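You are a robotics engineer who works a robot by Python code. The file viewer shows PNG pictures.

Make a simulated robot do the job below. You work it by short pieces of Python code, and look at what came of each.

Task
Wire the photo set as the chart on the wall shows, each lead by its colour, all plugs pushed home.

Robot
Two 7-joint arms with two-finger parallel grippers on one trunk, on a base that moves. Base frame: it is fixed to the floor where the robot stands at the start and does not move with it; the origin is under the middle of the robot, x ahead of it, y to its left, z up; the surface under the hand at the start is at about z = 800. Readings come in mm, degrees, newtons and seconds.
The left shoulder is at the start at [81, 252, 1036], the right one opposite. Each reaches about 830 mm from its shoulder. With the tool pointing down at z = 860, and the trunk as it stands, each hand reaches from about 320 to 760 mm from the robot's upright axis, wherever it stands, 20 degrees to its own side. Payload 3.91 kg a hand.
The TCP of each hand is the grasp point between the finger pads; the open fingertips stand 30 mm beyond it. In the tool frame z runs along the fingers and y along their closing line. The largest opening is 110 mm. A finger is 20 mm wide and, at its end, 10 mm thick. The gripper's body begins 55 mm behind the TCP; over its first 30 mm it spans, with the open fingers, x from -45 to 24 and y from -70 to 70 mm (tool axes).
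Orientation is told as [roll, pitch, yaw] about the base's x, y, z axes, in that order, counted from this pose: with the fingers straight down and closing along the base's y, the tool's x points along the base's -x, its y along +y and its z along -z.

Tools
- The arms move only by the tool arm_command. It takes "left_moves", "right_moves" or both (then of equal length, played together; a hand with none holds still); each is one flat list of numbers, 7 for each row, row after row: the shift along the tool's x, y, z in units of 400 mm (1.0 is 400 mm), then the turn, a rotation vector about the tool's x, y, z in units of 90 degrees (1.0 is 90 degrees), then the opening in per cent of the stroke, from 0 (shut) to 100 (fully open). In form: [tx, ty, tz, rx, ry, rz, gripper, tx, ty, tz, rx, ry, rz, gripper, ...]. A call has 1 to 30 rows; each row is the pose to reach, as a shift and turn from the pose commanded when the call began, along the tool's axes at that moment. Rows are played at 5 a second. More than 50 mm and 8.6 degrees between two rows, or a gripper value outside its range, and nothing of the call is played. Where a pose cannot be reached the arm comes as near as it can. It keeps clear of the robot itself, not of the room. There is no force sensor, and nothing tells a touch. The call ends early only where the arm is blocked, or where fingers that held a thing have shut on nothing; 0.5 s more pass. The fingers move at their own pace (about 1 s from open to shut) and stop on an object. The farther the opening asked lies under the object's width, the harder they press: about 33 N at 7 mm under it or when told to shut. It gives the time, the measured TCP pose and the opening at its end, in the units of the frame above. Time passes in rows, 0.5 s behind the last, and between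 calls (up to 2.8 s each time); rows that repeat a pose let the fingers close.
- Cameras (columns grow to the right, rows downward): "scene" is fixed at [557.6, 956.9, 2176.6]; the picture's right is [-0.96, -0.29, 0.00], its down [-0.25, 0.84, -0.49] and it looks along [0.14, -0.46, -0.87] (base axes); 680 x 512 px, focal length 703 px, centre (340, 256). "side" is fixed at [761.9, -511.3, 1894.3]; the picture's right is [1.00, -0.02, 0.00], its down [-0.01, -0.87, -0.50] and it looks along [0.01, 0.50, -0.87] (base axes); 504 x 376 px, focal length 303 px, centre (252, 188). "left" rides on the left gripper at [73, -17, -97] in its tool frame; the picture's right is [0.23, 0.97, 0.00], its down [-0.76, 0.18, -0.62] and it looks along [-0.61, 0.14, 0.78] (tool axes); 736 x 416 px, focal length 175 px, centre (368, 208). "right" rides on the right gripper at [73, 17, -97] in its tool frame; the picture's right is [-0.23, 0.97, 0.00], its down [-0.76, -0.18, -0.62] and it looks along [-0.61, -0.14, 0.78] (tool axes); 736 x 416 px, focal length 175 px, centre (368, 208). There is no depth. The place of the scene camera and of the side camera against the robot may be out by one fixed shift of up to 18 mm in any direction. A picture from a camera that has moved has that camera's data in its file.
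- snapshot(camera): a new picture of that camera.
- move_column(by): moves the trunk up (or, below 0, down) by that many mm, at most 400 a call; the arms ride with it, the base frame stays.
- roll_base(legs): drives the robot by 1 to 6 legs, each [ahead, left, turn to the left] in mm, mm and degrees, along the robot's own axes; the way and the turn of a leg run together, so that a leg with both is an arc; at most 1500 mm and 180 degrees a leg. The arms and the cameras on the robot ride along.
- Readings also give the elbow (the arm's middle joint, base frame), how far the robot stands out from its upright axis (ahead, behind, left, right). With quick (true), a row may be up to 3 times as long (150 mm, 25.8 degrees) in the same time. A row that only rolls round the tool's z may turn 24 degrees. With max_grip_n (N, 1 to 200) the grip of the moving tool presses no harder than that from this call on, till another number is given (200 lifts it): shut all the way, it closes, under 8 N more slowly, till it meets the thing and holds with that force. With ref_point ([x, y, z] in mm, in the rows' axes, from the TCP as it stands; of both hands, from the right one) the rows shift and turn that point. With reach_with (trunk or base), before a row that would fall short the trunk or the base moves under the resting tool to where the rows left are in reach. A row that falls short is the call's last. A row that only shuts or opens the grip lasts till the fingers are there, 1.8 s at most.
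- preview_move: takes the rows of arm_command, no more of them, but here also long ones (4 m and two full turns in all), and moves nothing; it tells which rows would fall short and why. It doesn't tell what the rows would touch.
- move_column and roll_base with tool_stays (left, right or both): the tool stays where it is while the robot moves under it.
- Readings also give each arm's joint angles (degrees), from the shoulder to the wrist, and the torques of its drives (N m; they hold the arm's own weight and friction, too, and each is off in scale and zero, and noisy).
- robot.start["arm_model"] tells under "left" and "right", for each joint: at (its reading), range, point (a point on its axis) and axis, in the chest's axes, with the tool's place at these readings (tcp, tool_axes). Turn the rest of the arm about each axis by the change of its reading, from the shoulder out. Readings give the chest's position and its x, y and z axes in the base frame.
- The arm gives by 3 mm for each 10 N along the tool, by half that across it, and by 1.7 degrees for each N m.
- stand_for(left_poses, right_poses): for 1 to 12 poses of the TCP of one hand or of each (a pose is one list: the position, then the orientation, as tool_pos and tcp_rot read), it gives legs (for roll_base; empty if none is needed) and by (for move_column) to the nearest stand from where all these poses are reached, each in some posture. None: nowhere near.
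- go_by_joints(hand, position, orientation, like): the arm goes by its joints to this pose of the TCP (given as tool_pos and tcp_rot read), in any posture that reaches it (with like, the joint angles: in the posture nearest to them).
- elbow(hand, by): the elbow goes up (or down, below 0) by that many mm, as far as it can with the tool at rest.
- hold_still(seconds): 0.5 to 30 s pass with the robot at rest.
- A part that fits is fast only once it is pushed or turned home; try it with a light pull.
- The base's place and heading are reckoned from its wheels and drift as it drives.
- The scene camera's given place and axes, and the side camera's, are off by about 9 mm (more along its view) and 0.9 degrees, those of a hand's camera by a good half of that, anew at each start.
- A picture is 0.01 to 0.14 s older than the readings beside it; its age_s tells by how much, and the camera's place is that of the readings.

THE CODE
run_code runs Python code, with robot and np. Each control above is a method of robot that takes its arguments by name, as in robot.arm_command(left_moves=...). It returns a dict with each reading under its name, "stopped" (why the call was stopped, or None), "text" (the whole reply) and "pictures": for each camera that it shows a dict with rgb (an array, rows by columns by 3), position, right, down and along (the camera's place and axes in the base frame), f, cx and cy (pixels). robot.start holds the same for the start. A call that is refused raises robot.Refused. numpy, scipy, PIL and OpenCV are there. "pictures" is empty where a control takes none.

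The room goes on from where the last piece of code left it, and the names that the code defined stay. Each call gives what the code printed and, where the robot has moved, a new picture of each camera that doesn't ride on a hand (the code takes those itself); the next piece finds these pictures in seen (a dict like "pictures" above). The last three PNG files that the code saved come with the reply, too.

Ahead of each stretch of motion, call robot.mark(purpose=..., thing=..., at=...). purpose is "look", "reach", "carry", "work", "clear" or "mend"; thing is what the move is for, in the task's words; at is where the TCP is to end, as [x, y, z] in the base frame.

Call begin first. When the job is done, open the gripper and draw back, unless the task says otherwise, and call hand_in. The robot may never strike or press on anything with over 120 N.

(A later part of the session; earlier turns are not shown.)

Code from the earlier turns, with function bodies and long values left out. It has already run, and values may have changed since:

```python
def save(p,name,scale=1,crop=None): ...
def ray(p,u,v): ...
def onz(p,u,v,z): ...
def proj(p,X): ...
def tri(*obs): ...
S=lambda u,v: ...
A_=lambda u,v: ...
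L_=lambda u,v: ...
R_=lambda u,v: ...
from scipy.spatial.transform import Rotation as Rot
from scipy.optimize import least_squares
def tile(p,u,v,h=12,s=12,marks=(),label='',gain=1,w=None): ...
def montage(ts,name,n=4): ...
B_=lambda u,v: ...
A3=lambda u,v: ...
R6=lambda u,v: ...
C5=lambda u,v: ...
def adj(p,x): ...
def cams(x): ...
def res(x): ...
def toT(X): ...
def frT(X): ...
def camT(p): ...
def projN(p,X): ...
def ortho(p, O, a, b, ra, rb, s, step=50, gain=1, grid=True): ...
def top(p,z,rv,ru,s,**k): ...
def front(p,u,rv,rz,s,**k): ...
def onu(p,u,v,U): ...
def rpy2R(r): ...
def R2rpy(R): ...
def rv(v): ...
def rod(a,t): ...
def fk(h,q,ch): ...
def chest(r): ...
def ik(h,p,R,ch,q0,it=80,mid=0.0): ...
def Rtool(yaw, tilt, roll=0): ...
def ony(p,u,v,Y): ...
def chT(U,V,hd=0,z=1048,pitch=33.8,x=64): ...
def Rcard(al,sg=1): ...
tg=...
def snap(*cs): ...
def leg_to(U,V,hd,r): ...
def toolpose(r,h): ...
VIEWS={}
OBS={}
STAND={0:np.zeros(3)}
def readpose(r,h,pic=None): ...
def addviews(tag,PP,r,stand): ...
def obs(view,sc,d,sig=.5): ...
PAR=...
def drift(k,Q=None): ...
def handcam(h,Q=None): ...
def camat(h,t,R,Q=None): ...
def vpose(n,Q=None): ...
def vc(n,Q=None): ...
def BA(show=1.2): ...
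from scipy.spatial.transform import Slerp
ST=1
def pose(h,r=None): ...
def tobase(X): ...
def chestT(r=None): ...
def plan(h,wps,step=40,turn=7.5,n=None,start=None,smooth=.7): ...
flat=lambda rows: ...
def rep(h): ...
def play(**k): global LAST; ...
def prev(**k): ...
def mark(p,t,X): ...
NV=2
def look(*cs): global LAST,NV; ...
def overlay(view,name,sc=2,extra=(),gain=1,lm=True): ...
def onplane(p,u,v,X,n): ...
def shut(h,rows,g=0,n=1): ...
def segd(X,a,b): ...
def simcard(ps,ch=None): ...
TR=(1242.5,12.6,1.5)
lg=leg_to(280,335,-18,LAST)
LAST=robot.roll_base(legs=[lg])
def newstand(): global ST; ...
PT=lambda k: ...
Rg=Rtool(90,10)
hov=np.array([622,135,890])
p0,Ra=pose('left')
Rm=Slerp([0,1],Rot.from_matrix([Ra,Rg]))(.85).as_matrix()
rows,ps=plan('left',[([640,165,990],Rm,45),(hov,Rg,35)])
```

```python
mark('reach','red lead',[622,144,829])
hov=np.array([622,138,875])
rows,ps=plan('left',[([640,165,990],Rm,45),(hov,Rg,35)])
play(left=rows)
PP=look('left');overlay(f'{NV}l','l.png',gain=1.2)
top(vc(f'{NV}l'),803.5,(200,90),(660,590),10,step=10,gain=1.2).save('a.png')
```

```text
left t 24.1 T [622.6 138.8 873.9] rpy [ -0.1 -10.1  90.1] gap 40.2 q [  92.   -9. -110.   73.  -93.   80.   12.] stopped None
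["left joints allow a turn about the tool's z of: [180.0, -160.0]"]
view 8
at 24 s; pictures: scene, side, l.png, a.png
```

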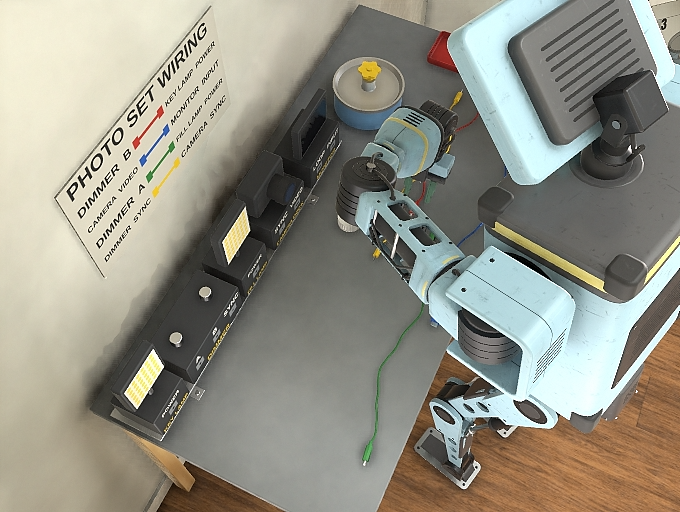

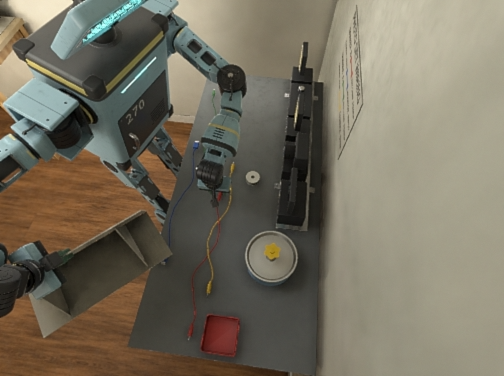

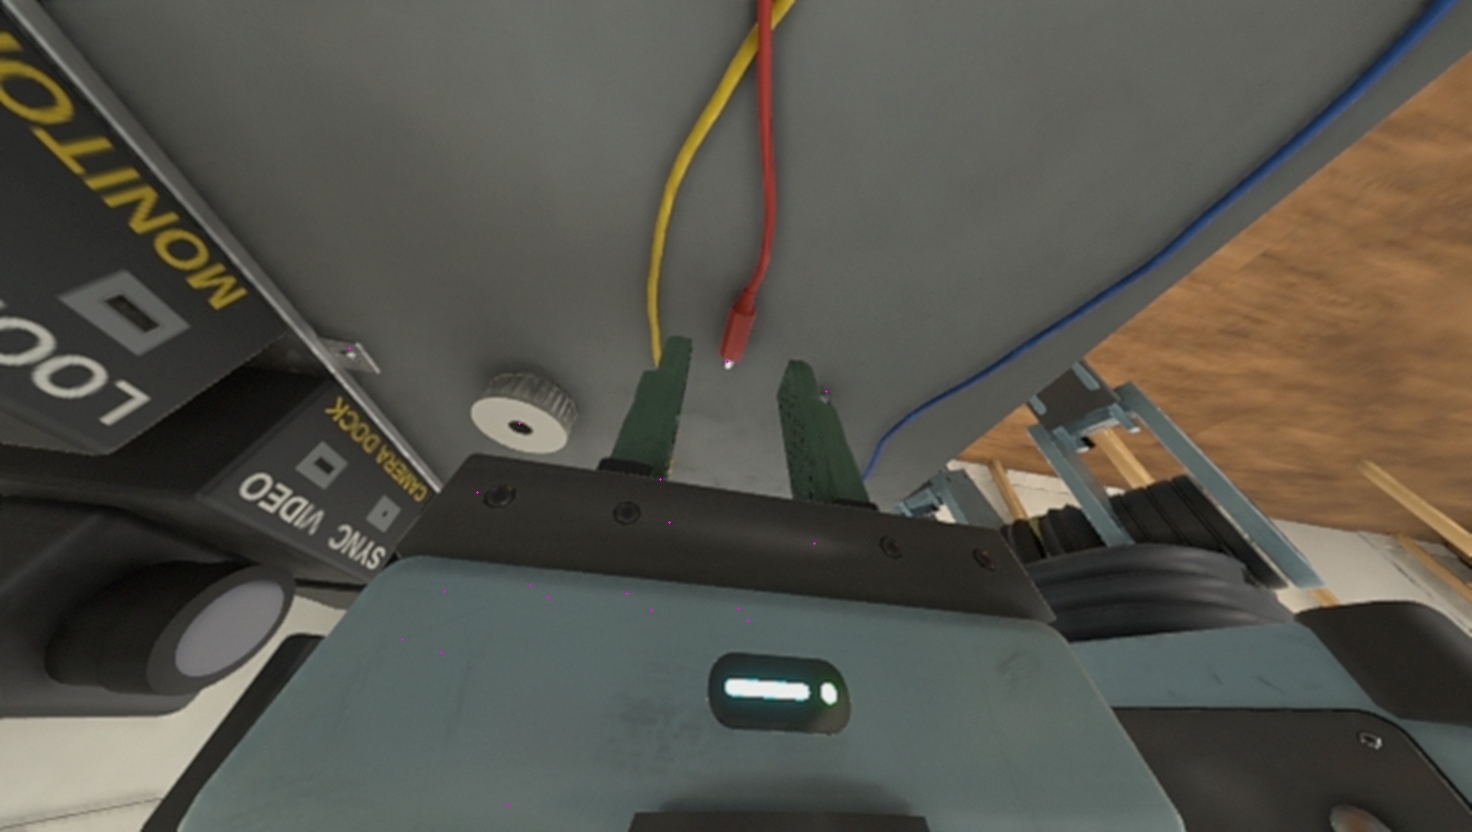

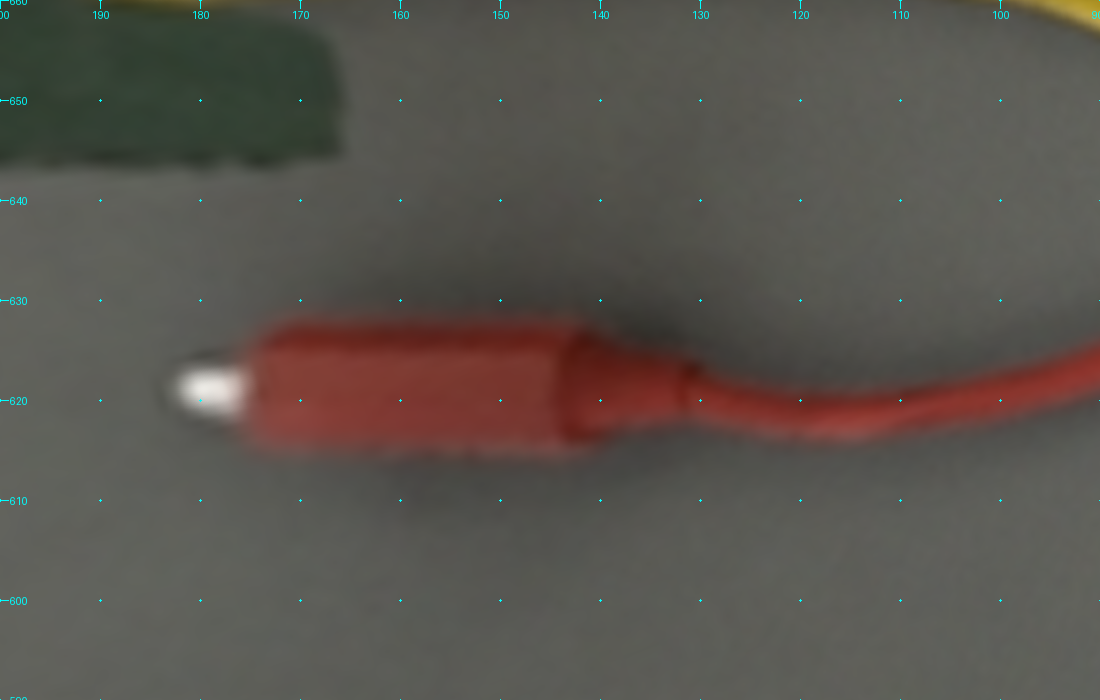

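```python
SOCK={'key':809,'A':707.5,'B':641.5,'dsync':575.5,'fill':474,'csync':354,'video':281,'loop':167,'input':94}
HOLE={'key':(6.5,6.5),'A':(6.5,6.5),'B':(6.5,6.5),'fill':(6.5,6.5),'dsync':(4.5,4.5),'csync':(4.5,4.5),'video':(15.5,7),'loop':(15.5,7),'input':(15.5,7)}
from scipy.ndimage import gaussian_filter,binary_dilation
PAR['g'][1]=863
def sock(k): return PAR.get(('p','S '+k),np.array([PAR['g'][1],SOCK[k],PAR['g'][2]])).copy()
BW,BH=28,24
def fitsock(view,k,size=False,add=True,ztop=None,sig=None):
    c=vc(view);X=sock(k);cs=np.array([X+[0,a,b] for a in(-22,22) for b in(-18,18)]);u,v,_=projN(c,cs)
    rgb=np.asarray(c['rgb']).astype(float);H,Wd=rgb.shape[:2]
    u0,u1,v0,v1=max(int(u.min())-2,0),min(int(u.max())+3,Wd),max(int(v.min())-2,0),min(int(v.max())+3,H)
    ss=4;uu,vv=np.meshgrid(u0+(np.arange((u1-u0)*ss)+.5)/ss,v0+(np.arange((v1-v0)*ss)+.5)/ss)
    d=c['along']+c['right']*((uu-c['cx'])/c['f'])[...,None]+c['down']*((vv-c['cy'])/c['f'])[...,None]
    Y=c['position']+d*((X[0]-c['position'][0])/d[...,0])[...,None]-X;a,b=Y[...,1],Y[...,2]
    ga=np.hypot(*np.gradient(a));gb=np.hypot(*np.gradient(b))
    ds=lambda m:m.reshape(v1-v0,ss,u1-u0,ss).mean((1,3))
    win=rgb[v0:v1,u0:u1];I=win.mean(2);sat=(win.max(2)-win.min(2))/(win.max(2)+10)
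    bad=binary_dilation(sat>.2,iterations=1) if VIEWS[view]['pose'] is not None else np.zeros_like(I,bool)
    box=lambda x,w,h:np.clip((w/2-abs(a-x[0]))/ga+.5,0,1)*np.clip((h/2-abs(b-x[1]))/gb+.5,0,1)
    x=np.array([0,0,.7,BW,BH])
    for it in range(4):
        m=(abs(ds(a)-x[0])<19)&(abs(ds(b)-x[1])<14.3)&~bad
        if ztop is not None: m&=(abs(ds(a)-x[0])>ztop[0])|(ds(b)-x[1]>ztop[1])
        def f(y):
            w,h=(y[3],y[4]) if size else (BW,BH)
            M=np.c_[np.ones(m.sum()),ds(gaussian_filter(box(y,w,h),abs(y[2])*ss))[m],ds(gaussian_filter(box(y,*HOLE[k]),abs(y[2])*ss))[m]]
            if ztop is not None: M=M[:,:2]
            return M@np.linalg.lstsq(M,I[m],rcond=None)[0]-I[m]
        s=least_squares(f,x if size else x[:3],loss='soft_l1',f_scale=4,diff_step=None,jac='3-point');x[:len(s.x)]=s.x
    uv=proj(c,X+[0,x[0],x[1]])
    print(view,k,'dV,dZ,blur,w,h',x.round(2).tolist(),'rms',s.fun.std().round(1),'n',m.sum())
    if add: OBS[(view,'S '+k)]=(uv[0],uv[1],sig or .2)
    return X+[0,x[0],x[1]]
for k in('loop','video','csync'): fitsock('8l',k,size=True)
for k in('key','B','dsync','fill','csync','video','loop'): fitsock('6l',k)
for k in('key','A','B','dsync','fill','csync','video','loop','input'): fitsock('7l',k,sig=.4)
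for k in('csync','video','loop','input'): fitsock('2r',k,sig=.4)
for k in('key','A','fill','csync','video','loop','input'): fitsock('6scene',k,sig=.3)
obs('8l',2,{'filter':(521,428),'bracket':(349,353)})
uv=proj(vc('8l'),[621.1,177.5,803.5]);OBS[('8l','red L tip')]=(uv[0],uv[1],1.0)
BA()
for k in SOCK: print(k,sock(k))
print(PT('red L tip'),PT('filter'),PT('bracket'))
```

```text
8l loop dV,dZ,blur,w,h [42.85, -12.51, -51.71, 50.44, 19.79] rms 2.7 n 341
8l video dV,dZ,blur,w,h [11.11, 5.86, 8.83, -0.5, 86.95] rms 18.1 n 638
8l csync dV,dZ,blur,w,h [15.08, 5.03, -0.56, 27.51, 20.52] rms 2.2 n 328
6l key dV,dZ,blur,w,h [-0.37, 1.04, 0.72, 28.0, 24.0] rms 3.4 n 49
6l B dV,dZ,blur,w,h [-0.13, 0.88, 0.54, 28.0, 24.0] rms 3.5 n 59
6l dsync dV,dZ,blur,w,h [-0.0, 1.92, 0.63, 28.0, 24.0] rms 3.5 n 92
6l fill dV,dZ,blur,w,h [0.4, 1.84, 0.66, 28.0, 24.0] rms 3.6 n 105
6l csync dV,dZ,blur,w,h [0.24, 2.16, 0.72, 28.0, 24.0] rms 3.7 n 146
6l video dV,dZ,blur,w,h [0.53, 2.22, 0.56, 28.0, 24.0] rms 4.4 n 189
6l loop dV,dZ,blur,w,h [1.25, 2.66, 0.64, 28.0, 24.0] rms 4.1 n 263
7l key dV,dZ,blur,w,h [-17.93, -6.39, -3.14, 28.0, 24.0] rms 3.7 n 43
7l A dV,dZ,blur,w,h [-37.33, 39.62, 39.84, 28.0, 24.0] rms 1.6 n 44
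7l B dV,dZ,blur,w,h [-23.64, 17.31, 5.37, 28.0, 24.0] rms 12.9 n 46
7l dsync dV,dZ,blur,w,h [18.42, -5.41, 10.16, 28.0, 24.0] rms 11.3 n 36
7l fill dV,dZ,blur,w,h [1.44, 0.65, 7.84, 28.0, 24.0] rms 11.8 n 44
7l csync dV,dZ,blur,w,h [-0.09, -1.36, 6.16, 28.0, 24.0] rms 11.3 n 37
7l video dV,dZ,blur,w,h [7.05, 33.28, 8.25, 28.0, 24.0] rms 7.0 n 46
7l loop dV,dZ,blur,w,h [-3.94, 18.34, -0.02, 28.0, 24.0] rms 12.2 n 43
7l input dV,dZ,blur,w,h [0.42, 41.97, -0.01, 28.0, 24.0] rms 2.3 n 21
2r csync dV,dZ,blur,w,h [2.12, 1.06, 1.02, 28.0, 24.0] rms 4.3 n 59
2r video dV,dZ,blur,w,h [1.7, 6.39, 0.98, 28.0, 24.0] rms 8.1 n 73
2r loop dV,dZ,blur,w,h [1.52, 3.83, 1.12, 28.0, 24.0] rms 6.6 n 71
2r input dV,dZ,blur,w,h [0.99, 1.5, 0.96, 28.0, 24.0] rms 2.9 n 72
6scene key dV,dZ,blur,w,h [-4.72, -6.04, 0.01, 28.0, 24.0] rms 19.9 n 97
6scene A dV,dZ,blur,w,h [-4.36, -5.64, 0.0, 28.0, 24.0] rms 21.1 n 86
6scene fill dV,dZ,blur,w,h [-3.03, -5.21, -0.0, 28.0, 24.0] rms 16.3 n 72
6scene csync dV,dZ,blur,w,h [-3.26, -5.03, -0.01, 28.0, 24.0] rms 14.8 n 62
6scene video dV,dZ,blur,w,h [-3.35, -5.35, -0.0, 28.0, 24.0] rms 16.2 n 60
6scene loop dV,dZ,blur,w,h [-3.52, -4.88, -0.02, 28.0, 24.0] rms 14.8 n 54
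6scene input dV,dZ,blur,w,h [-2.54, -4.57, -0.03, 28.0, 24.0] rms 10.9 n 53
left [4.2, -2.13, -3.85, -0.47, -0.28, 0.0] +- [0.38, 0.33, 0.42, 0.08, 0.1, 0.09]
right [0.56, 4.4, -7.89, -0.12, 0.19, -0.12] +- [0.38, 0.32, 0.42, 0.07, 0.09, 0.09]
g [796.15, 857.52, 846.62, 0.3] +- [0.77, 1.0, 0.84, 0.11]
('st', 1) [-1.62, 0.17, -0.14] +- [1.01, 1.13, 0.09]
('st', 2) [-2.39, -5.48, 0.08] +- [0.86, 1.14, 0.1]
  res 0r card bot R [1.3 0.8]
  res 0r table FR [-1.7  0.2]
  res 1r yel R tip [ 1.3 -0.1]
  res 6l bracket [-0.6  1.1]
  res 7l table BR [-1.2  0.6]
  res 7l bracket2 [-1.4  0.8]
  res 7l bracket [-0.9  1. ]
  res 7r table FR [1.3 0.3]
  res 3r bracket2 [ 1.5 -0.5]
  res 8l S loop [-28.6  -0.4]
  res 8l S video [3.  0.4]
  res 6l S loop [10.9  5.2]
  res 7l S key [7.9 0.7]
  res 7l S A [ 5.7 -4.5]
  res 7l S B [ 6.8 -2.2]
  res 7l S dsync [-5.9  1.2]
  res 7l S video [ 0.4 -4.2]
  res 7l S loop [ 9.6 -3.7]
  res 7l S input [ 7.5 -6.3]
  res 2r S loop [ 6.2 -0.1]
  res 6scene S A [ 0.2 -1.9]
  res 6scene S loop [-2.5  5.2]
  res 8l bracket [2.2 0.1]
  res 8l red L tip [-0.5  1.7]
key [859.4 807.3 846.6]
A [858.9 703.4 846.6]
B [858.5 642.  846.6]
dsync [858.2 577.7 846.6]
fill [857.7 477.4 846.6]
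csync [857.1 358.5 846.6]
video [856.8 286.1 846.6]
loop [856.  188.7 846.7]
input [855.7 100.9 846.6]
[620.1 177.4 802.3] [742.  247.9 820.7] [845.5 229.6 798.3]
at 24 s; pictures: none, as the robot has not moved
```

```python
for k in list(OBS):
    if k[1].startswith('S '): del OBS[k]
for k in SOCK: PAR.pop(('p','S '+k),None)
PAR['g'][1:]=[863,840,0];BA();PAR['g'][1:]=[863,840,0]
montage([front(vc(v),863,(460,20),(900,790),3.4,step=20,gain=1.6,grid=False) for v in('8l','6l','2r','6scene')],'a.png',1)
```

```text
left [3.81, -1.42, -2.59, -0.21, -0.45, 0.07] +- [0.37, 0.33, 0.38, 0.08, 0.1, 0.09]
right [1.15, 5.05, -8.41, 0.07, 0.07, 0.02] +- [0.37, 0.31, 0.39, 0.07, 0.09, 0.09]
g [797.05, 861.0, 840.0, 0.0] +- [0.78, 10.0, 10.0, 0.4]
('st', 1) [-1.13, -0.79, -0.06] +- [1.03, 1.15, 0.1]
('st', 2) [-0.93, -2.16, -0.09] +- [0.91, 1.17, 0.11]
  res 0r card bot R [1.3 0.8]
  res 0side yel R tip [-0.3  1.2]
  res 0r table FR [-1.3  0.1]
at 24 s; pictures: a.png
```

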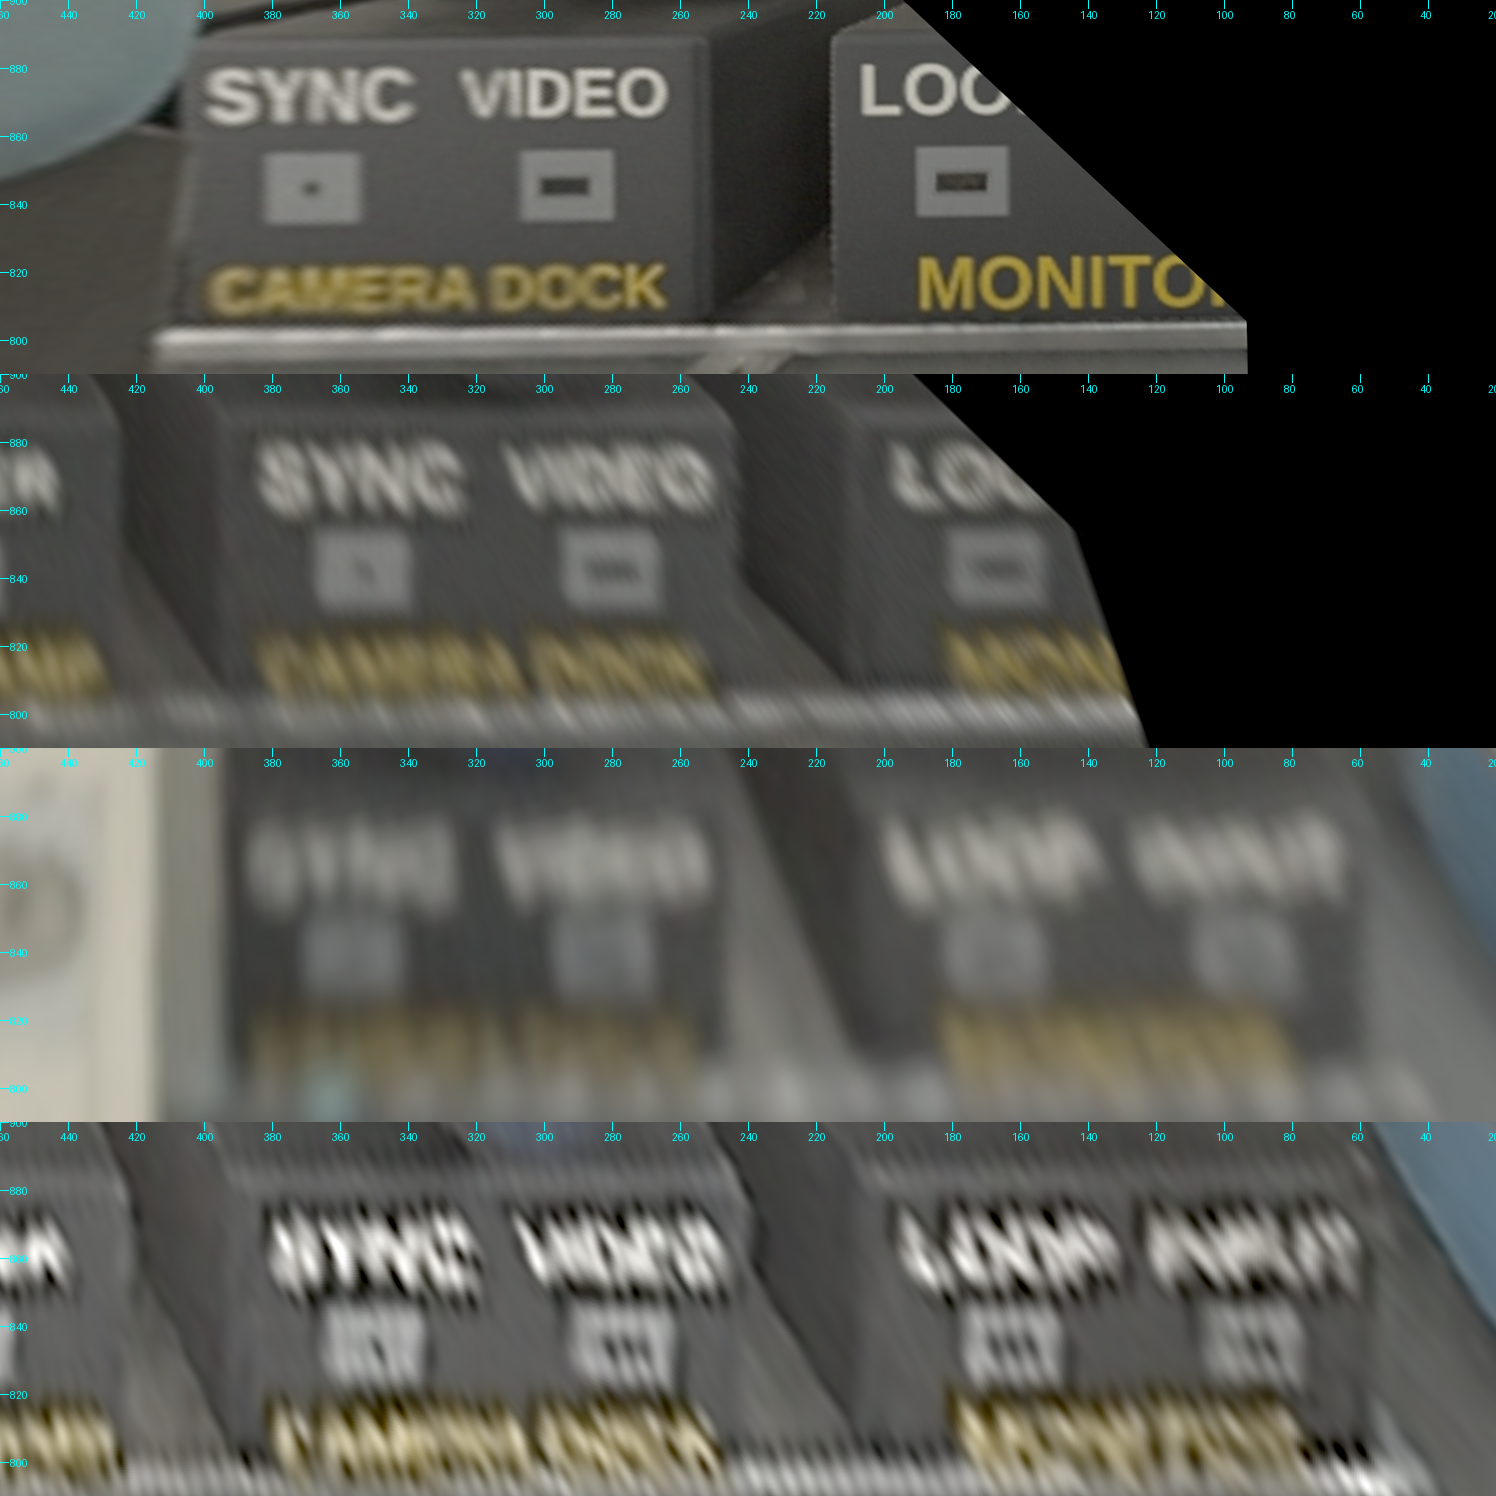

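```python
BW,BH=26,20
for k in HOLE: HOLE[k]=(14.4,5.2) if k in('video','loop','input') else (4,4) if 'sync' in k else (5.5,5.5)
def fitsock(view,k,init=(0,0),size=False,add=True,ztop=None,sig=None,blur=None):
    c=vc(view);X=sock(k)+[0,init[0],init[1]];cs=np.array([X+[0,a,b] for a in(-24,24) for b in(-20,20)]);u,v,_=projN(c,cs)
    rgb=np.asarray(c['rgb']).astype(float);H,Wd=rgb.shape[:2]
    u0,u1,v0,v1=max(int(u.min())-2,0),min(int(u.max())+3,Wd),max(int(v.min())-2,0),min(int(v.max())+3,H)
    ss=4;uu,vv=np.meshgrid(u0+(np.arange((u1-u0)*ss)+.5)/ss,v0+(np.arange((v1-v0)*ss)+.5)/ss)
    d=c['along']+c['right']*((uu-c['cx'])/c['f'])[...,None]+c['down']*((vv-c['cy'])/c['f'])[...,None]
    Y=c['position']+d*((X[0]-c['position'][0])/d[...,0])[...,None]-X;a,b=Y[...,1],Y[...,2]
    ga=np.hypot(*np.gradient(a));gb=np.hypot(*np.gradient(b))
    ds=lambda m:m.reshape(v1-v0,ss,u1-u0,ss).mean((1,3))
    win=rgb[v0:v1,u0:u1];I=win.mean(2);sat=(win.max(2)-win.min(2))/(win.max(2)+10)
    bad=binary_dilation(sat>.2,iterations=1) if VIEWS[view]['pose'] is not None else np.zeros_like(I,bool)
    box=lambda x,w,h:np.clip((w/2-abs(a-x[0]))/ga+.5,0,1)*np.clip((h/2-abs(b-x[1]))/gb+.5,0,1)
    bl=blur or {'left':.6,'right':.95,'scene':.1}[VIEWS[view]['cam']]
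    x=np.array([0.,0,BW,BH])
    for it in range(3):
        m=(abs(ds(a)-x[0])<19)&(abs(ds(b)-x[1])<14)&~bad
        if ztop is not None: m&=(abs(ds(a)-x[0])>ztop[0])|(ds(b)-x[1]>ztop[1])
        def f(y):
            w,h=(y[2],y[3]) if size else (BW,BH)
            M=np.c_[np.ones(m.sum()),ds(gaussian_filter(box(y,w,h),bl*ss))[m],ds(gaussian_filter(box(y,*HOLE[k]),bl*ss))[m]]
            if ztop is not None: M=M[:,:2]
            return M@np.linalg.lstsq(M,I[m],rcond=None)[0]-I[m]
        n=4 if size else 2
        s=least_squares(f,x[:n],loss='soft_l1',f_scale=4,bounds=([-6,-6,20,15][:n],[6,6,32,26][:n]));x[:n]=s.x
    uv=proj(c,X+[0,x[0],x[1]])
    print(view,k,'dV,dZ,w,h',(x+[init[0],init[1],0,0]).round(2).tolist(),'rms',s.fun.std().round(1),'n',m.sum())
    if add: OBS[(view,'S '+k)]=(uv[0],uv[1],sig or .2)
    return X+[0,x[0],x[1]]
for k,i in(('loop',(10,7)),('video',(12,6)),('csync',(14,5))): fitsock('8l',k,i,size=True)
for k in('key','B','dsync','fill','csync','video','loop'): fitsock('6l',k,(0,2))
for k in('csync','video','loop','input'): fitsock('2r',k,(1,-1),sig=.5)
for k in('key','A','fill','csync','video','loop','input'): fitsock('6scene',k,(-3,-5),sig=.3)
BA()
for k in SOCK: print(k,sock(k))
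print(PT('red L tip'),PT('filter'),PT('bracket'),PAR[('v','8l')].round(2).tolist())
```

```text
8l loop dV,dZ,w,h [9.98, 6.73, 26.94, 20.4] rms 4.2 n 2736
8l video dV,dZ,w,h [12.3, 5.49, 27.32, 20.6] rms 3.6 n 629
8l csync dV,dZ,w,h [13.97, 4.84, 27.46, 20.49] rms 2.2 n 324
6l key dV,dZ,w,h [-1.13, 1.03, 26.0, 20.0] rms 2.9 n 49
6l B dV,dZ,w,h [-0.95, 2.16, 26.0, 20.0] rms 4.7 n 61
6l dsync dV,dZ,w,h [-0.94, 1.86, 26.0, 20.0] rms 4.0 n 88
6l fill dV,dZ,w,h [-0.53, 2.27, 26.0, 20.0] rms 3.4 n 105
6l csync dV,dZ,w,h [-0.8, 2.77, 26.0, 20.0] rms 2.9 n 147
6l video dV,dZ,w,h [-0.62, 2.82, 26.0, 20.0] rms 3.7 n 188
6l loop dV,dZ,w,h [0.0, 3.3, 26.0, 20.0] rms 3.1 n 261
2r csync dV,dZ,w,h [1.79, 0.36, 26.0, 20.0] rms 3.9 n 58
2r video dV,dZ,w,h [1.21, 3.33, 26.0, 20.0] rms 7.2 n 70
2r loop dV,dZ,w,h [0.87, 2.37, 26.0, 20.0] rms 5.9 n 69
2r input dV,dZ,w,h [0.29, 0.92, 26.0, 20.0] rms 2.9 n 70
6scene key dV,dZ,w,h [-5.58, -6.71, 26.0, 20.0] rms 13.9 n 95
6scene A dV,dZ,w,h [-4.81, -6.59, 26.0, 20.0] rms 13.8 n 86
6scene fill dV,dZ,w,h [-4.05, -6.12, 26.0, 20.0] rms 10.9 n 71
6scene csync dV,dZ,w,h [-4.17, -5.68, 26.0, 20.0] rms 10.1 n 63
6scene video dV,dZ,w,h [-4.3, -5.96, 26.0, 20.0] rms 11.4 n 61
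6scene loop dV,dZ,w,h [-4.26, -5.71, 26.0, 20.0] rms 9.7 n 54
6scene input dV,dZ,w,h [-3.65, -5.57, 26.0, 20.0] rms 6.8 n 51
left [4.21, -1.11, -2.51, -0.15, -0.57, 0.18] +- [0.33, 0.31, 0.37, 0.07, 0.08, 0.09]
right [1.23, 5.18, -8.48, 0.1, 0.04, 0.07] +- [0.36, 0.31, 0.39, 0.07, 0.09, 0.09]
g [797.21, 858.31, 849.73, 0.01] +- [0.74, 1.0, 0.78, 0.11]
('st', 1) [-0.99, -0.85, -0.08] +- [1.0, 1.1, 0.09]
('st', 2) [-0.34, -1.94, -0.16] +- [0.86, 1.1, 0.1]
  res 0r card bot R [1.3 0.8]
  res 0side yel R tip [-0.3  1.2]
  res 0r table FR [-1.3  0.1]
  res 6l bracket [-0.4  1.3]
  res 7l red L tip [ 0.1 -1.2]
key [858.4 805.6 849.7]
A [858.4 706.1 849.7]
B [858.4 640.8 849.7]
dsync [858.3 575.9 849.7]
fill [858.3 476.  849.7]
csync [858.3 356.9 849.7]
video [858.3 284.9 849.7]
loop [858.3 172.2 849.8]
input [858.3 100.1 849.7]
[622.1 176.5 803.9] [743.2 246.9 823.3] [845.8 228.5 801.8] [0.13, -0.14, -0.09, 0.14, 0.02, -0.15]
at 24 s; pictures: none, as the robot has not moved
```

```python
BW,BH=26.4,20
def plugtop(view,c,yaw,z=804,w=45,s=10,h=22):
    a=rv([0,0,yaw])@[1,0,0];b=rv([0,0,yaw])@[0,1,0]
    return ortho(vc(view),[c[0],c[1],z],a,b,(-w,w),(h,-h),s,step=5,gain=1.2)
t1=plugtop('8l',[622,150],90)
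GP=np.array([0,0,26.5])
Rg=Rtool(90,10);X=np.array([622,150,804])-Rg@GP
mark('reach','red lead',X)
rows,_=plan('left',[(X,Rg,24)],step=20)
play(left=shut('left',rows));print(X)
PP=look('left');overlay(f'{NV}l','l.png',gain=1.2,lm=False)
montage([t1,plugtop(f'{NV}l',[622,150],90)],'a.png',1)
tile(PP['left'],368,190,36,12,gain=1.3).save('b.png')
```

```text
left t 25.7 T [619.3 145.4 830.6] rpy [ 0.1 -9.9 89.8] gap 11.8 q [  87.   -9. -112.   70.  -96.   76.   10.] stopped None
["left joints allow a turn about the tool's z of: [180.0, -160.0]"]
[622.  145.4 830.1]
view 9
at 26 s; pictures: scene, side, l.png, a.png, b.png
```

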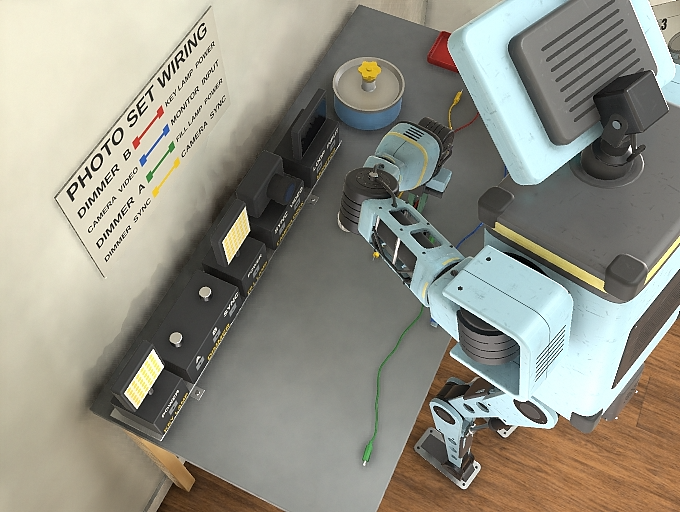

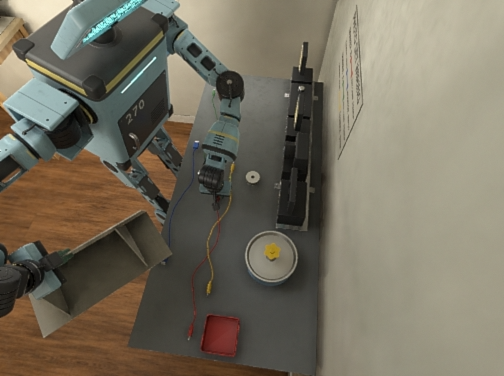

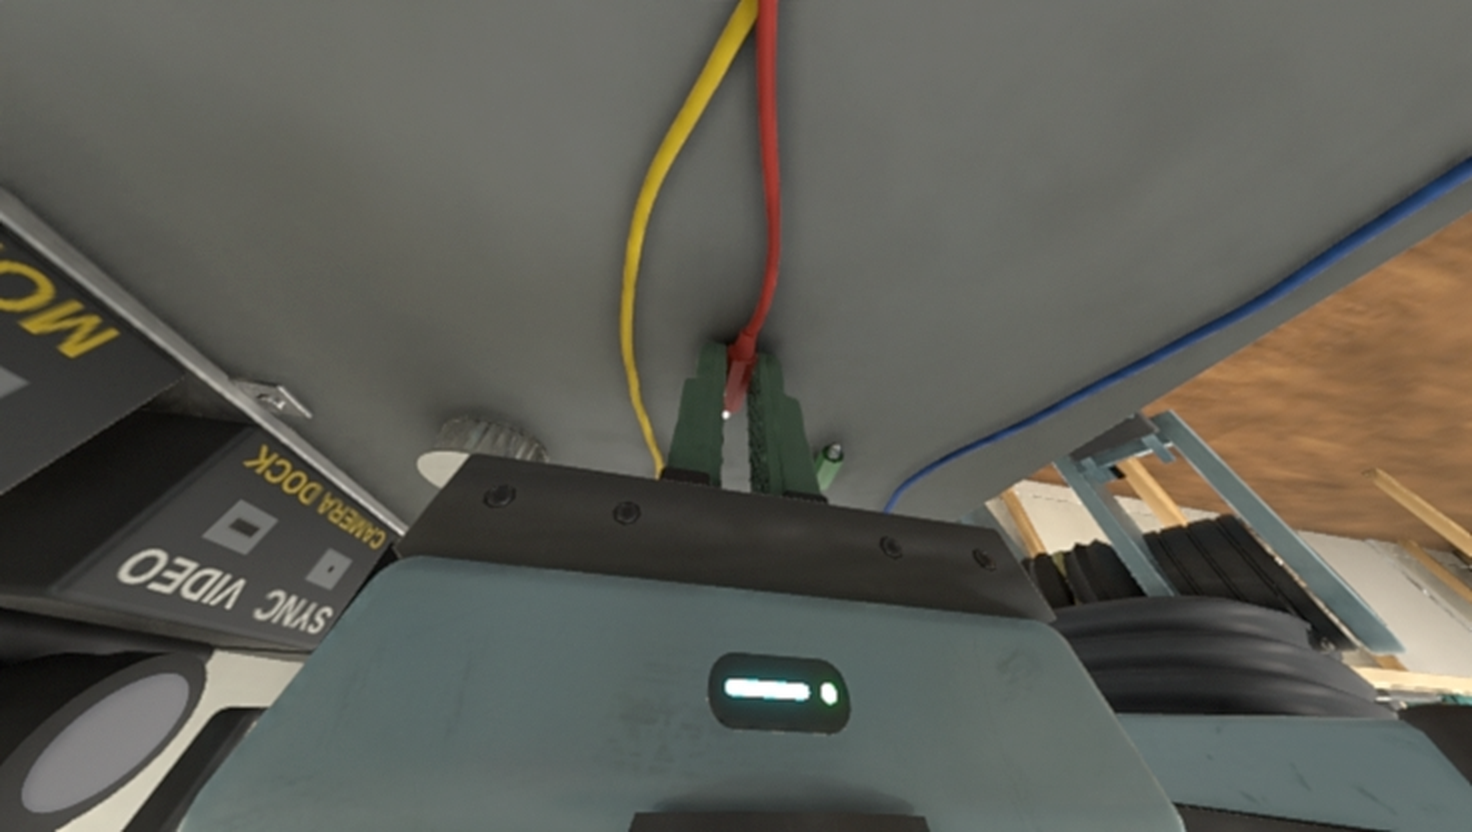

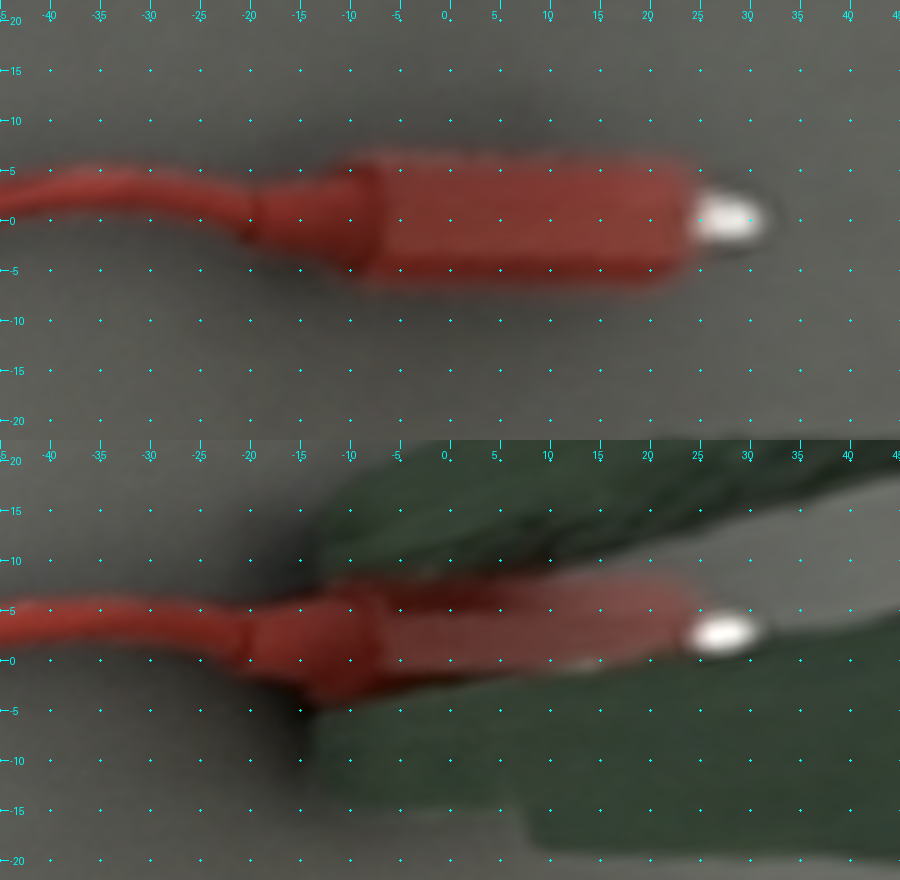

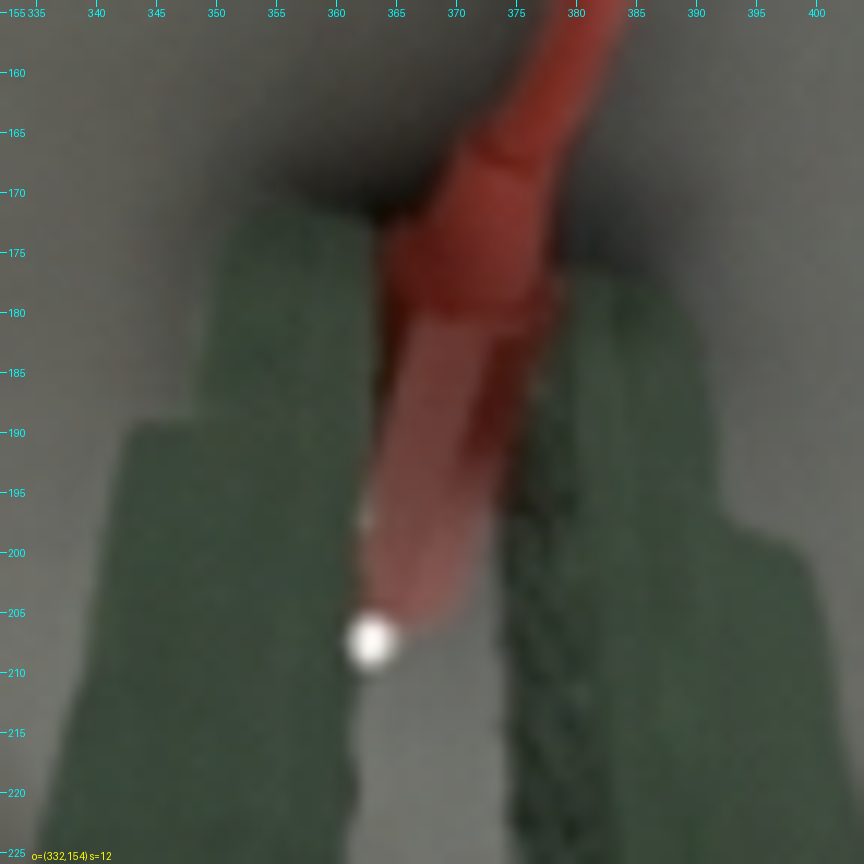

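```python
for k in('video','csync'): fitsock('9l',k)
t,R=vpose('9l');Xp=onz(vc('9l'),362.9,207.3,804.3);print(Xp,R.T@(Xp-t))
TIP=R.T@(np.array([t[0]+ (R@GP)[0],180,804])-t);TIP[1]=0;print(TIP)
Ri=Rtool(0,10)
def tcp_for(k,stand,R,dv=0,dz=0): return sock(k)+[-stand,dv,dz]-R@TIP
E=tcp_for('key',22,Ri,-34,6)
rows,ps=plan('left',[([618,180,890],Rtool(90,10)),([612,450,905],Rtool(65,10)),([650,700,905],Rtool(25,10)),([740,755,893],Rtool(5,10)),(E,Ri)],step=35)
prev(left=rows)
```

```text
9l video dV,dZ,w,h [0.02, -2.56, 26.4, 20.0] rms 3.7 n 1120
9l csync dV,dZ,w,h [0.01, -2.55, 26.4, 20.0] rms 2.9 n 525
[619.5 176.8 804.3] [-27.    0.6  31.1]
[-30.1   0.   32. ]
{'left': 24} every row is in reach
at 26 s; pictures: scene, side
```

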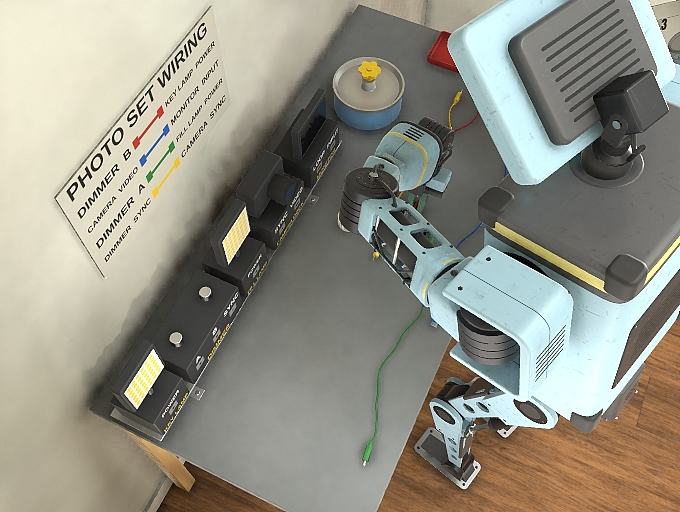

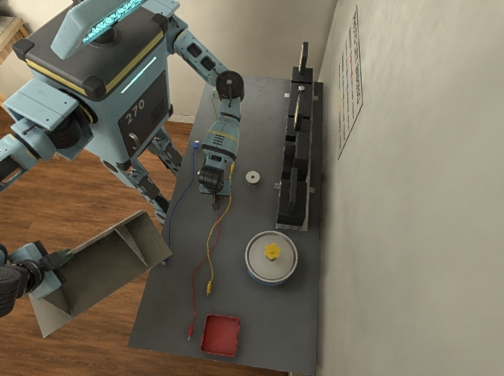

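```python
mark('carry','red lead',tcp_for('key',0,Ri))
play(left=rows);print(E)
PP=look('left');overlay(f'{NV}l','l.png',gain=1.2)
front(vc(f'{NV}l'),PAR['g'][1],(880,540),(900,790),4.4,step=10,gain=1.4,grid=False).save('a.png')
tile(PP['left'],378,195,36,12,gain=1.3,w=56).save('b.png')
```

```text
left t 31.0 T [802.6 771.1 883.5] rpy [  0.3 -10.3   0.2] gap 11.8 q [  97.   87. -115.   95. -100.   51. -149.] stopped None
["left joints allow a turn about the tool's z of: [20.0, -320.0]"]
[801.1 771.6 882. ]
view 10
at 31 s; pictures: scene, side, l.png, a.png, b.png
```

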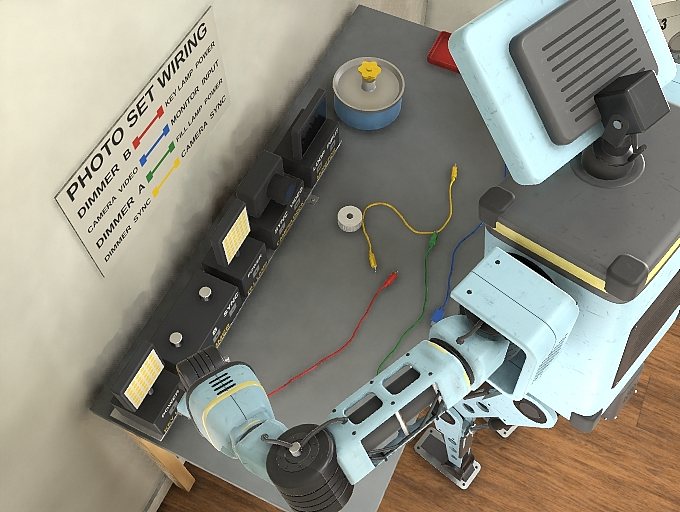

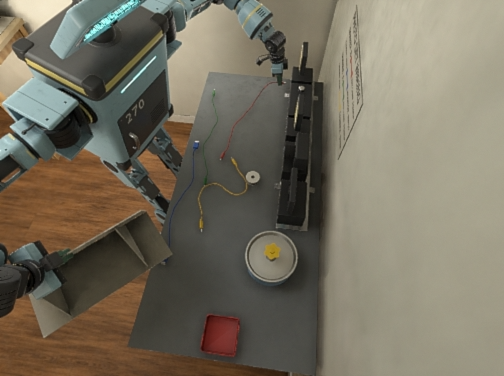

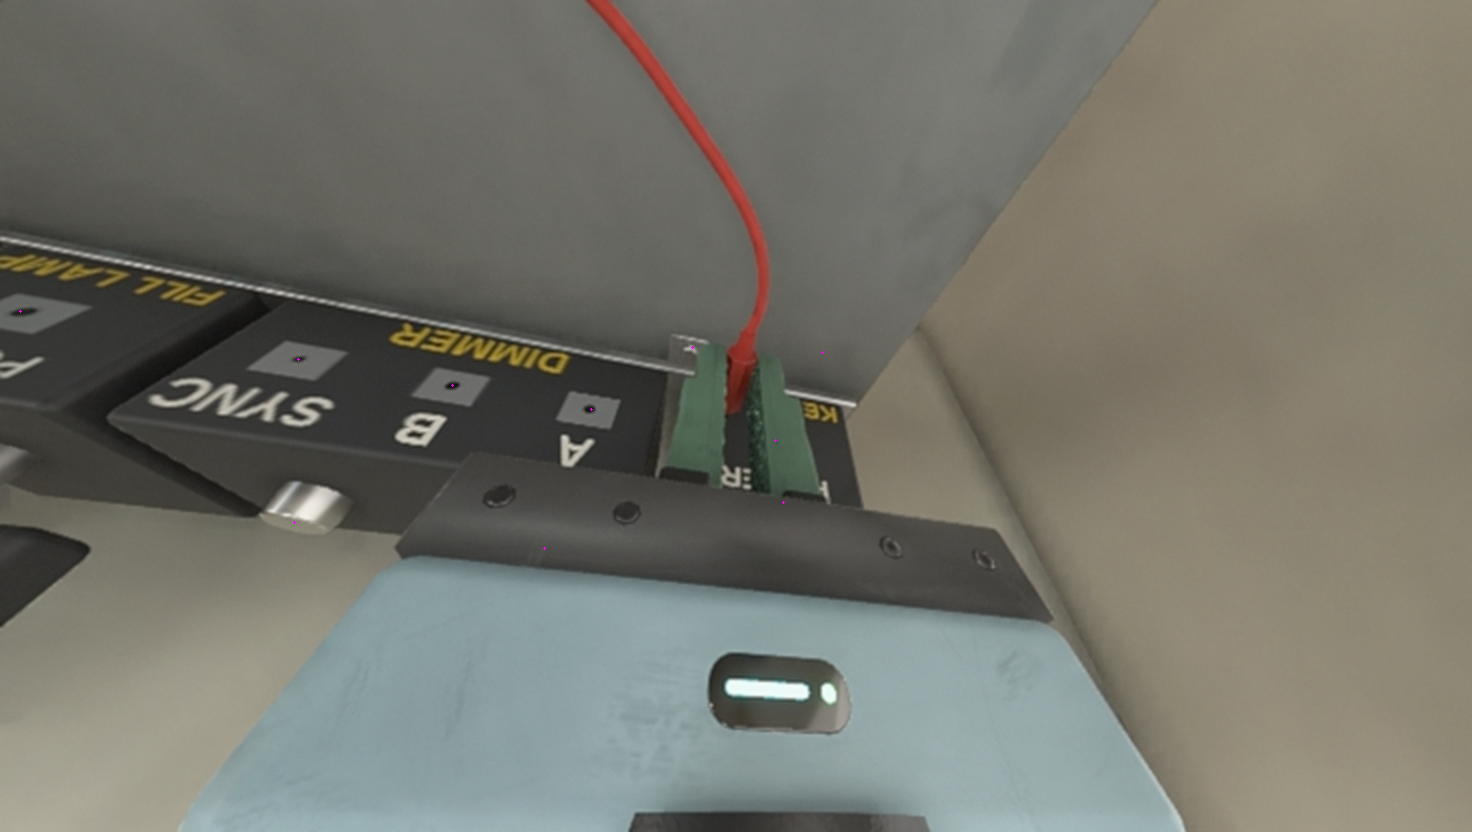

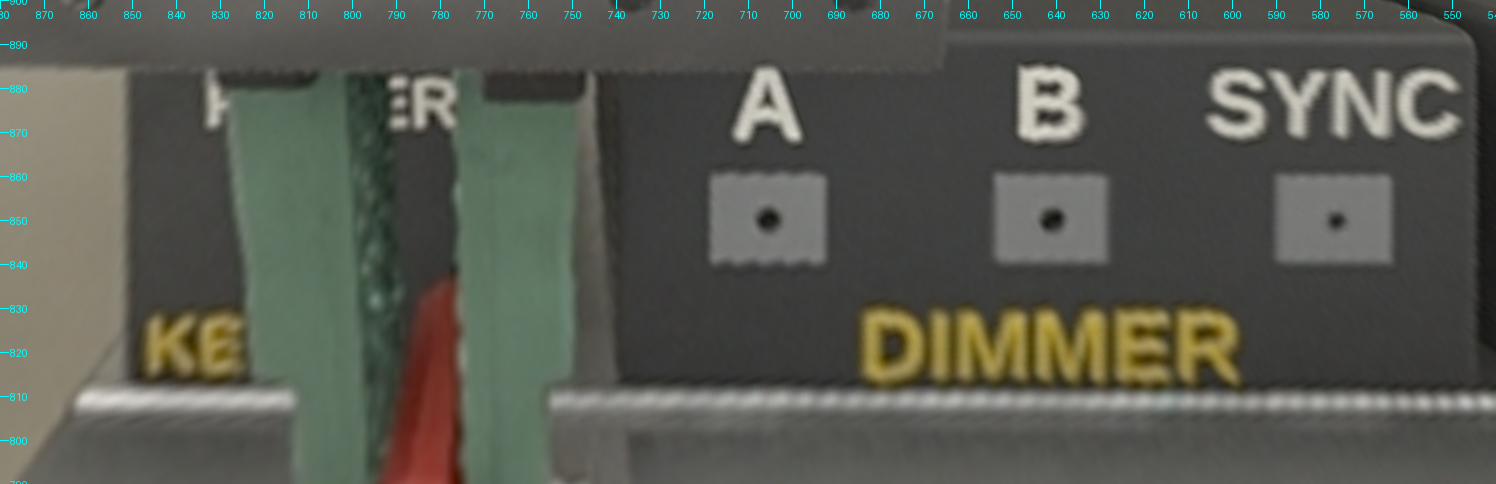

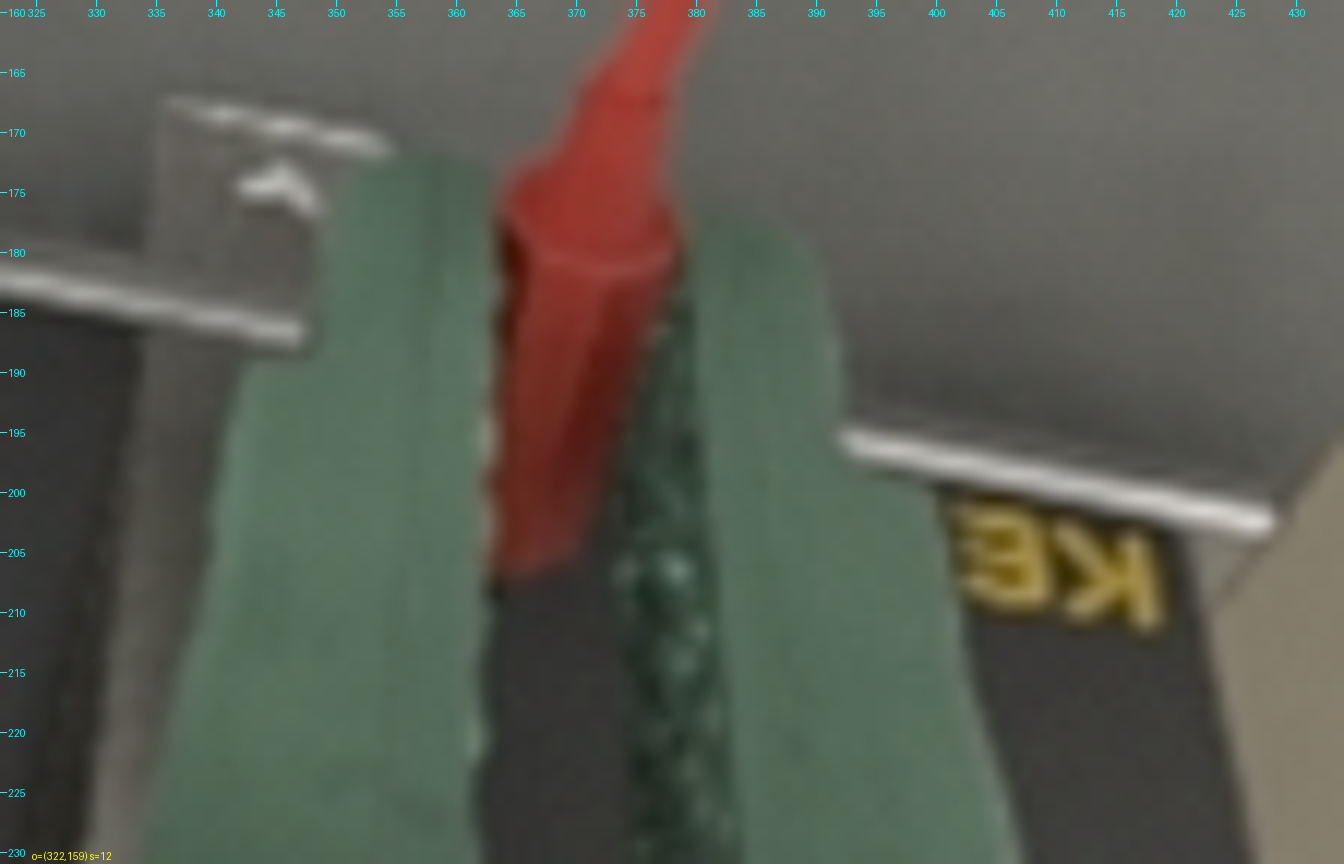

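```python
for k in('A','B','dsync','fill'): fitsock('10l',k,size=True)
BA()
for k in SOCK: print(k,sock(k))
for v in('8l','9l','10l'): print(v,PAR[('v',v)].round(2).tolist(),vpose(v)[0],R2rpy(vpose(v)[1]))
t,R=vpose('9l');Xp=onz(vc('9l'),362.9,207.3,804.3);print(Xp,R.T@(Xp-t),PT('red L tip'))
hc=handcam('left')
def plugmarks(TIP,tilt=10,L=10,B=30,r=6,rp=2.75):
    ax=np.array([-np.cos(np.radians(tilt)),0,np.sin(np.radians(tilt))]);up=np.array([-ax[2],0,ax[0]]);m=[]
    for d,rr in((0,rp),(L,r),(L+B,r)):
        for a in np.radians(np.arange(0,360,45)+22.5): m.append(proj(handcam('left'),TIP-ax*d+rr*1.08*(np.cos(a)*up+np.sin(a)*np.array([0,1,0]))))
    return m+[proj(handcam('left'),TIP)]
m=plugmarks(TIP)+[proj(hc,[x,y,30]) for x in(-10,10) for y in(-5.9,5.9)]
montage([tile(vc(v),368,190,28,12,m,v,gain=1.4,w=22) for v in('9l','10l')],'a.png')
```

```text
10l A dV,dZ,w,h [-0.74, 0.61, 26.2, 20.13] rms 4.1 n 838
10l B dV,dZ,w,h [0.22, 0.6, 25.53, 19.93] rms 3.8 n 987
10l dsync dV,dZ,w,h [0.87, 0.57, 26.16, 19.86] rms 3.2 n 1176
10l fill dV,dZ,w,h [1.41, 0.41, 26.75, 19.77] rms 3.6 n 1040
left [4.46, -0.96, -2.57, -0.13, -0.63, 0.25] +- [0.31, 0.28, 0.36, 0.06, 0.07, 0.07]
right [1.22, 5.26, -8.52, 0.1, 0.05, 0.11] +- [0.36, 0.3, 0.39, 0.07, 0.09, 0.09]
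g [797.29, 858.74, 849.27, 0.09] +- [0.66, 0.87, 0.52, 0.1]
('st', 1) [-0.67, -1.09, -0.07] +- [0.95, 1.04, 0.09]
('st', 2) [-0.32, -2.22, -0.12] +- [0.79, 0.98, 0.09]
  res 0l card bot R [-0.9 -0.8]
  res 0r card bot R [1.3 0.8]
  res 0r table FR [-1.3  0.1]
  res 6l bracket [-0.4  1.3]
key [859.3 805.2 849.3]
A [859.1 705.2 849.3]
B [859.  640.3 849.3]
dsync [858.9 575.4 849.3]
fill [858.8 475.4 849.3]
csync [858.6 356.3 849.3]
video [858.4 284.3 849.2]
loop [858.3 171.6 849.3]
input [858.2  99.4 849.3]
8l [0.09, -0.25, -0.39, 0.09, 0.1, -0.18] [622.9 138.1 874.5] [ -0.  -10.1  90. ]
9l [0.18, -0.0, 0.65, 0.09, -0.17, -0.02] [620.5 144.8 831. ] [ -0. -10.  90.]
10l [-0.12, 0.15, -0.16, 0.01, 0.01, -0.01] [803.  772.  882.8] [  0.3 -10.2   0.4]
[619.8 177.6 804.3] [-27.7   0.7  32. ] [622.1 176.3 803.9]
at 31 s; pictures: a.png
```

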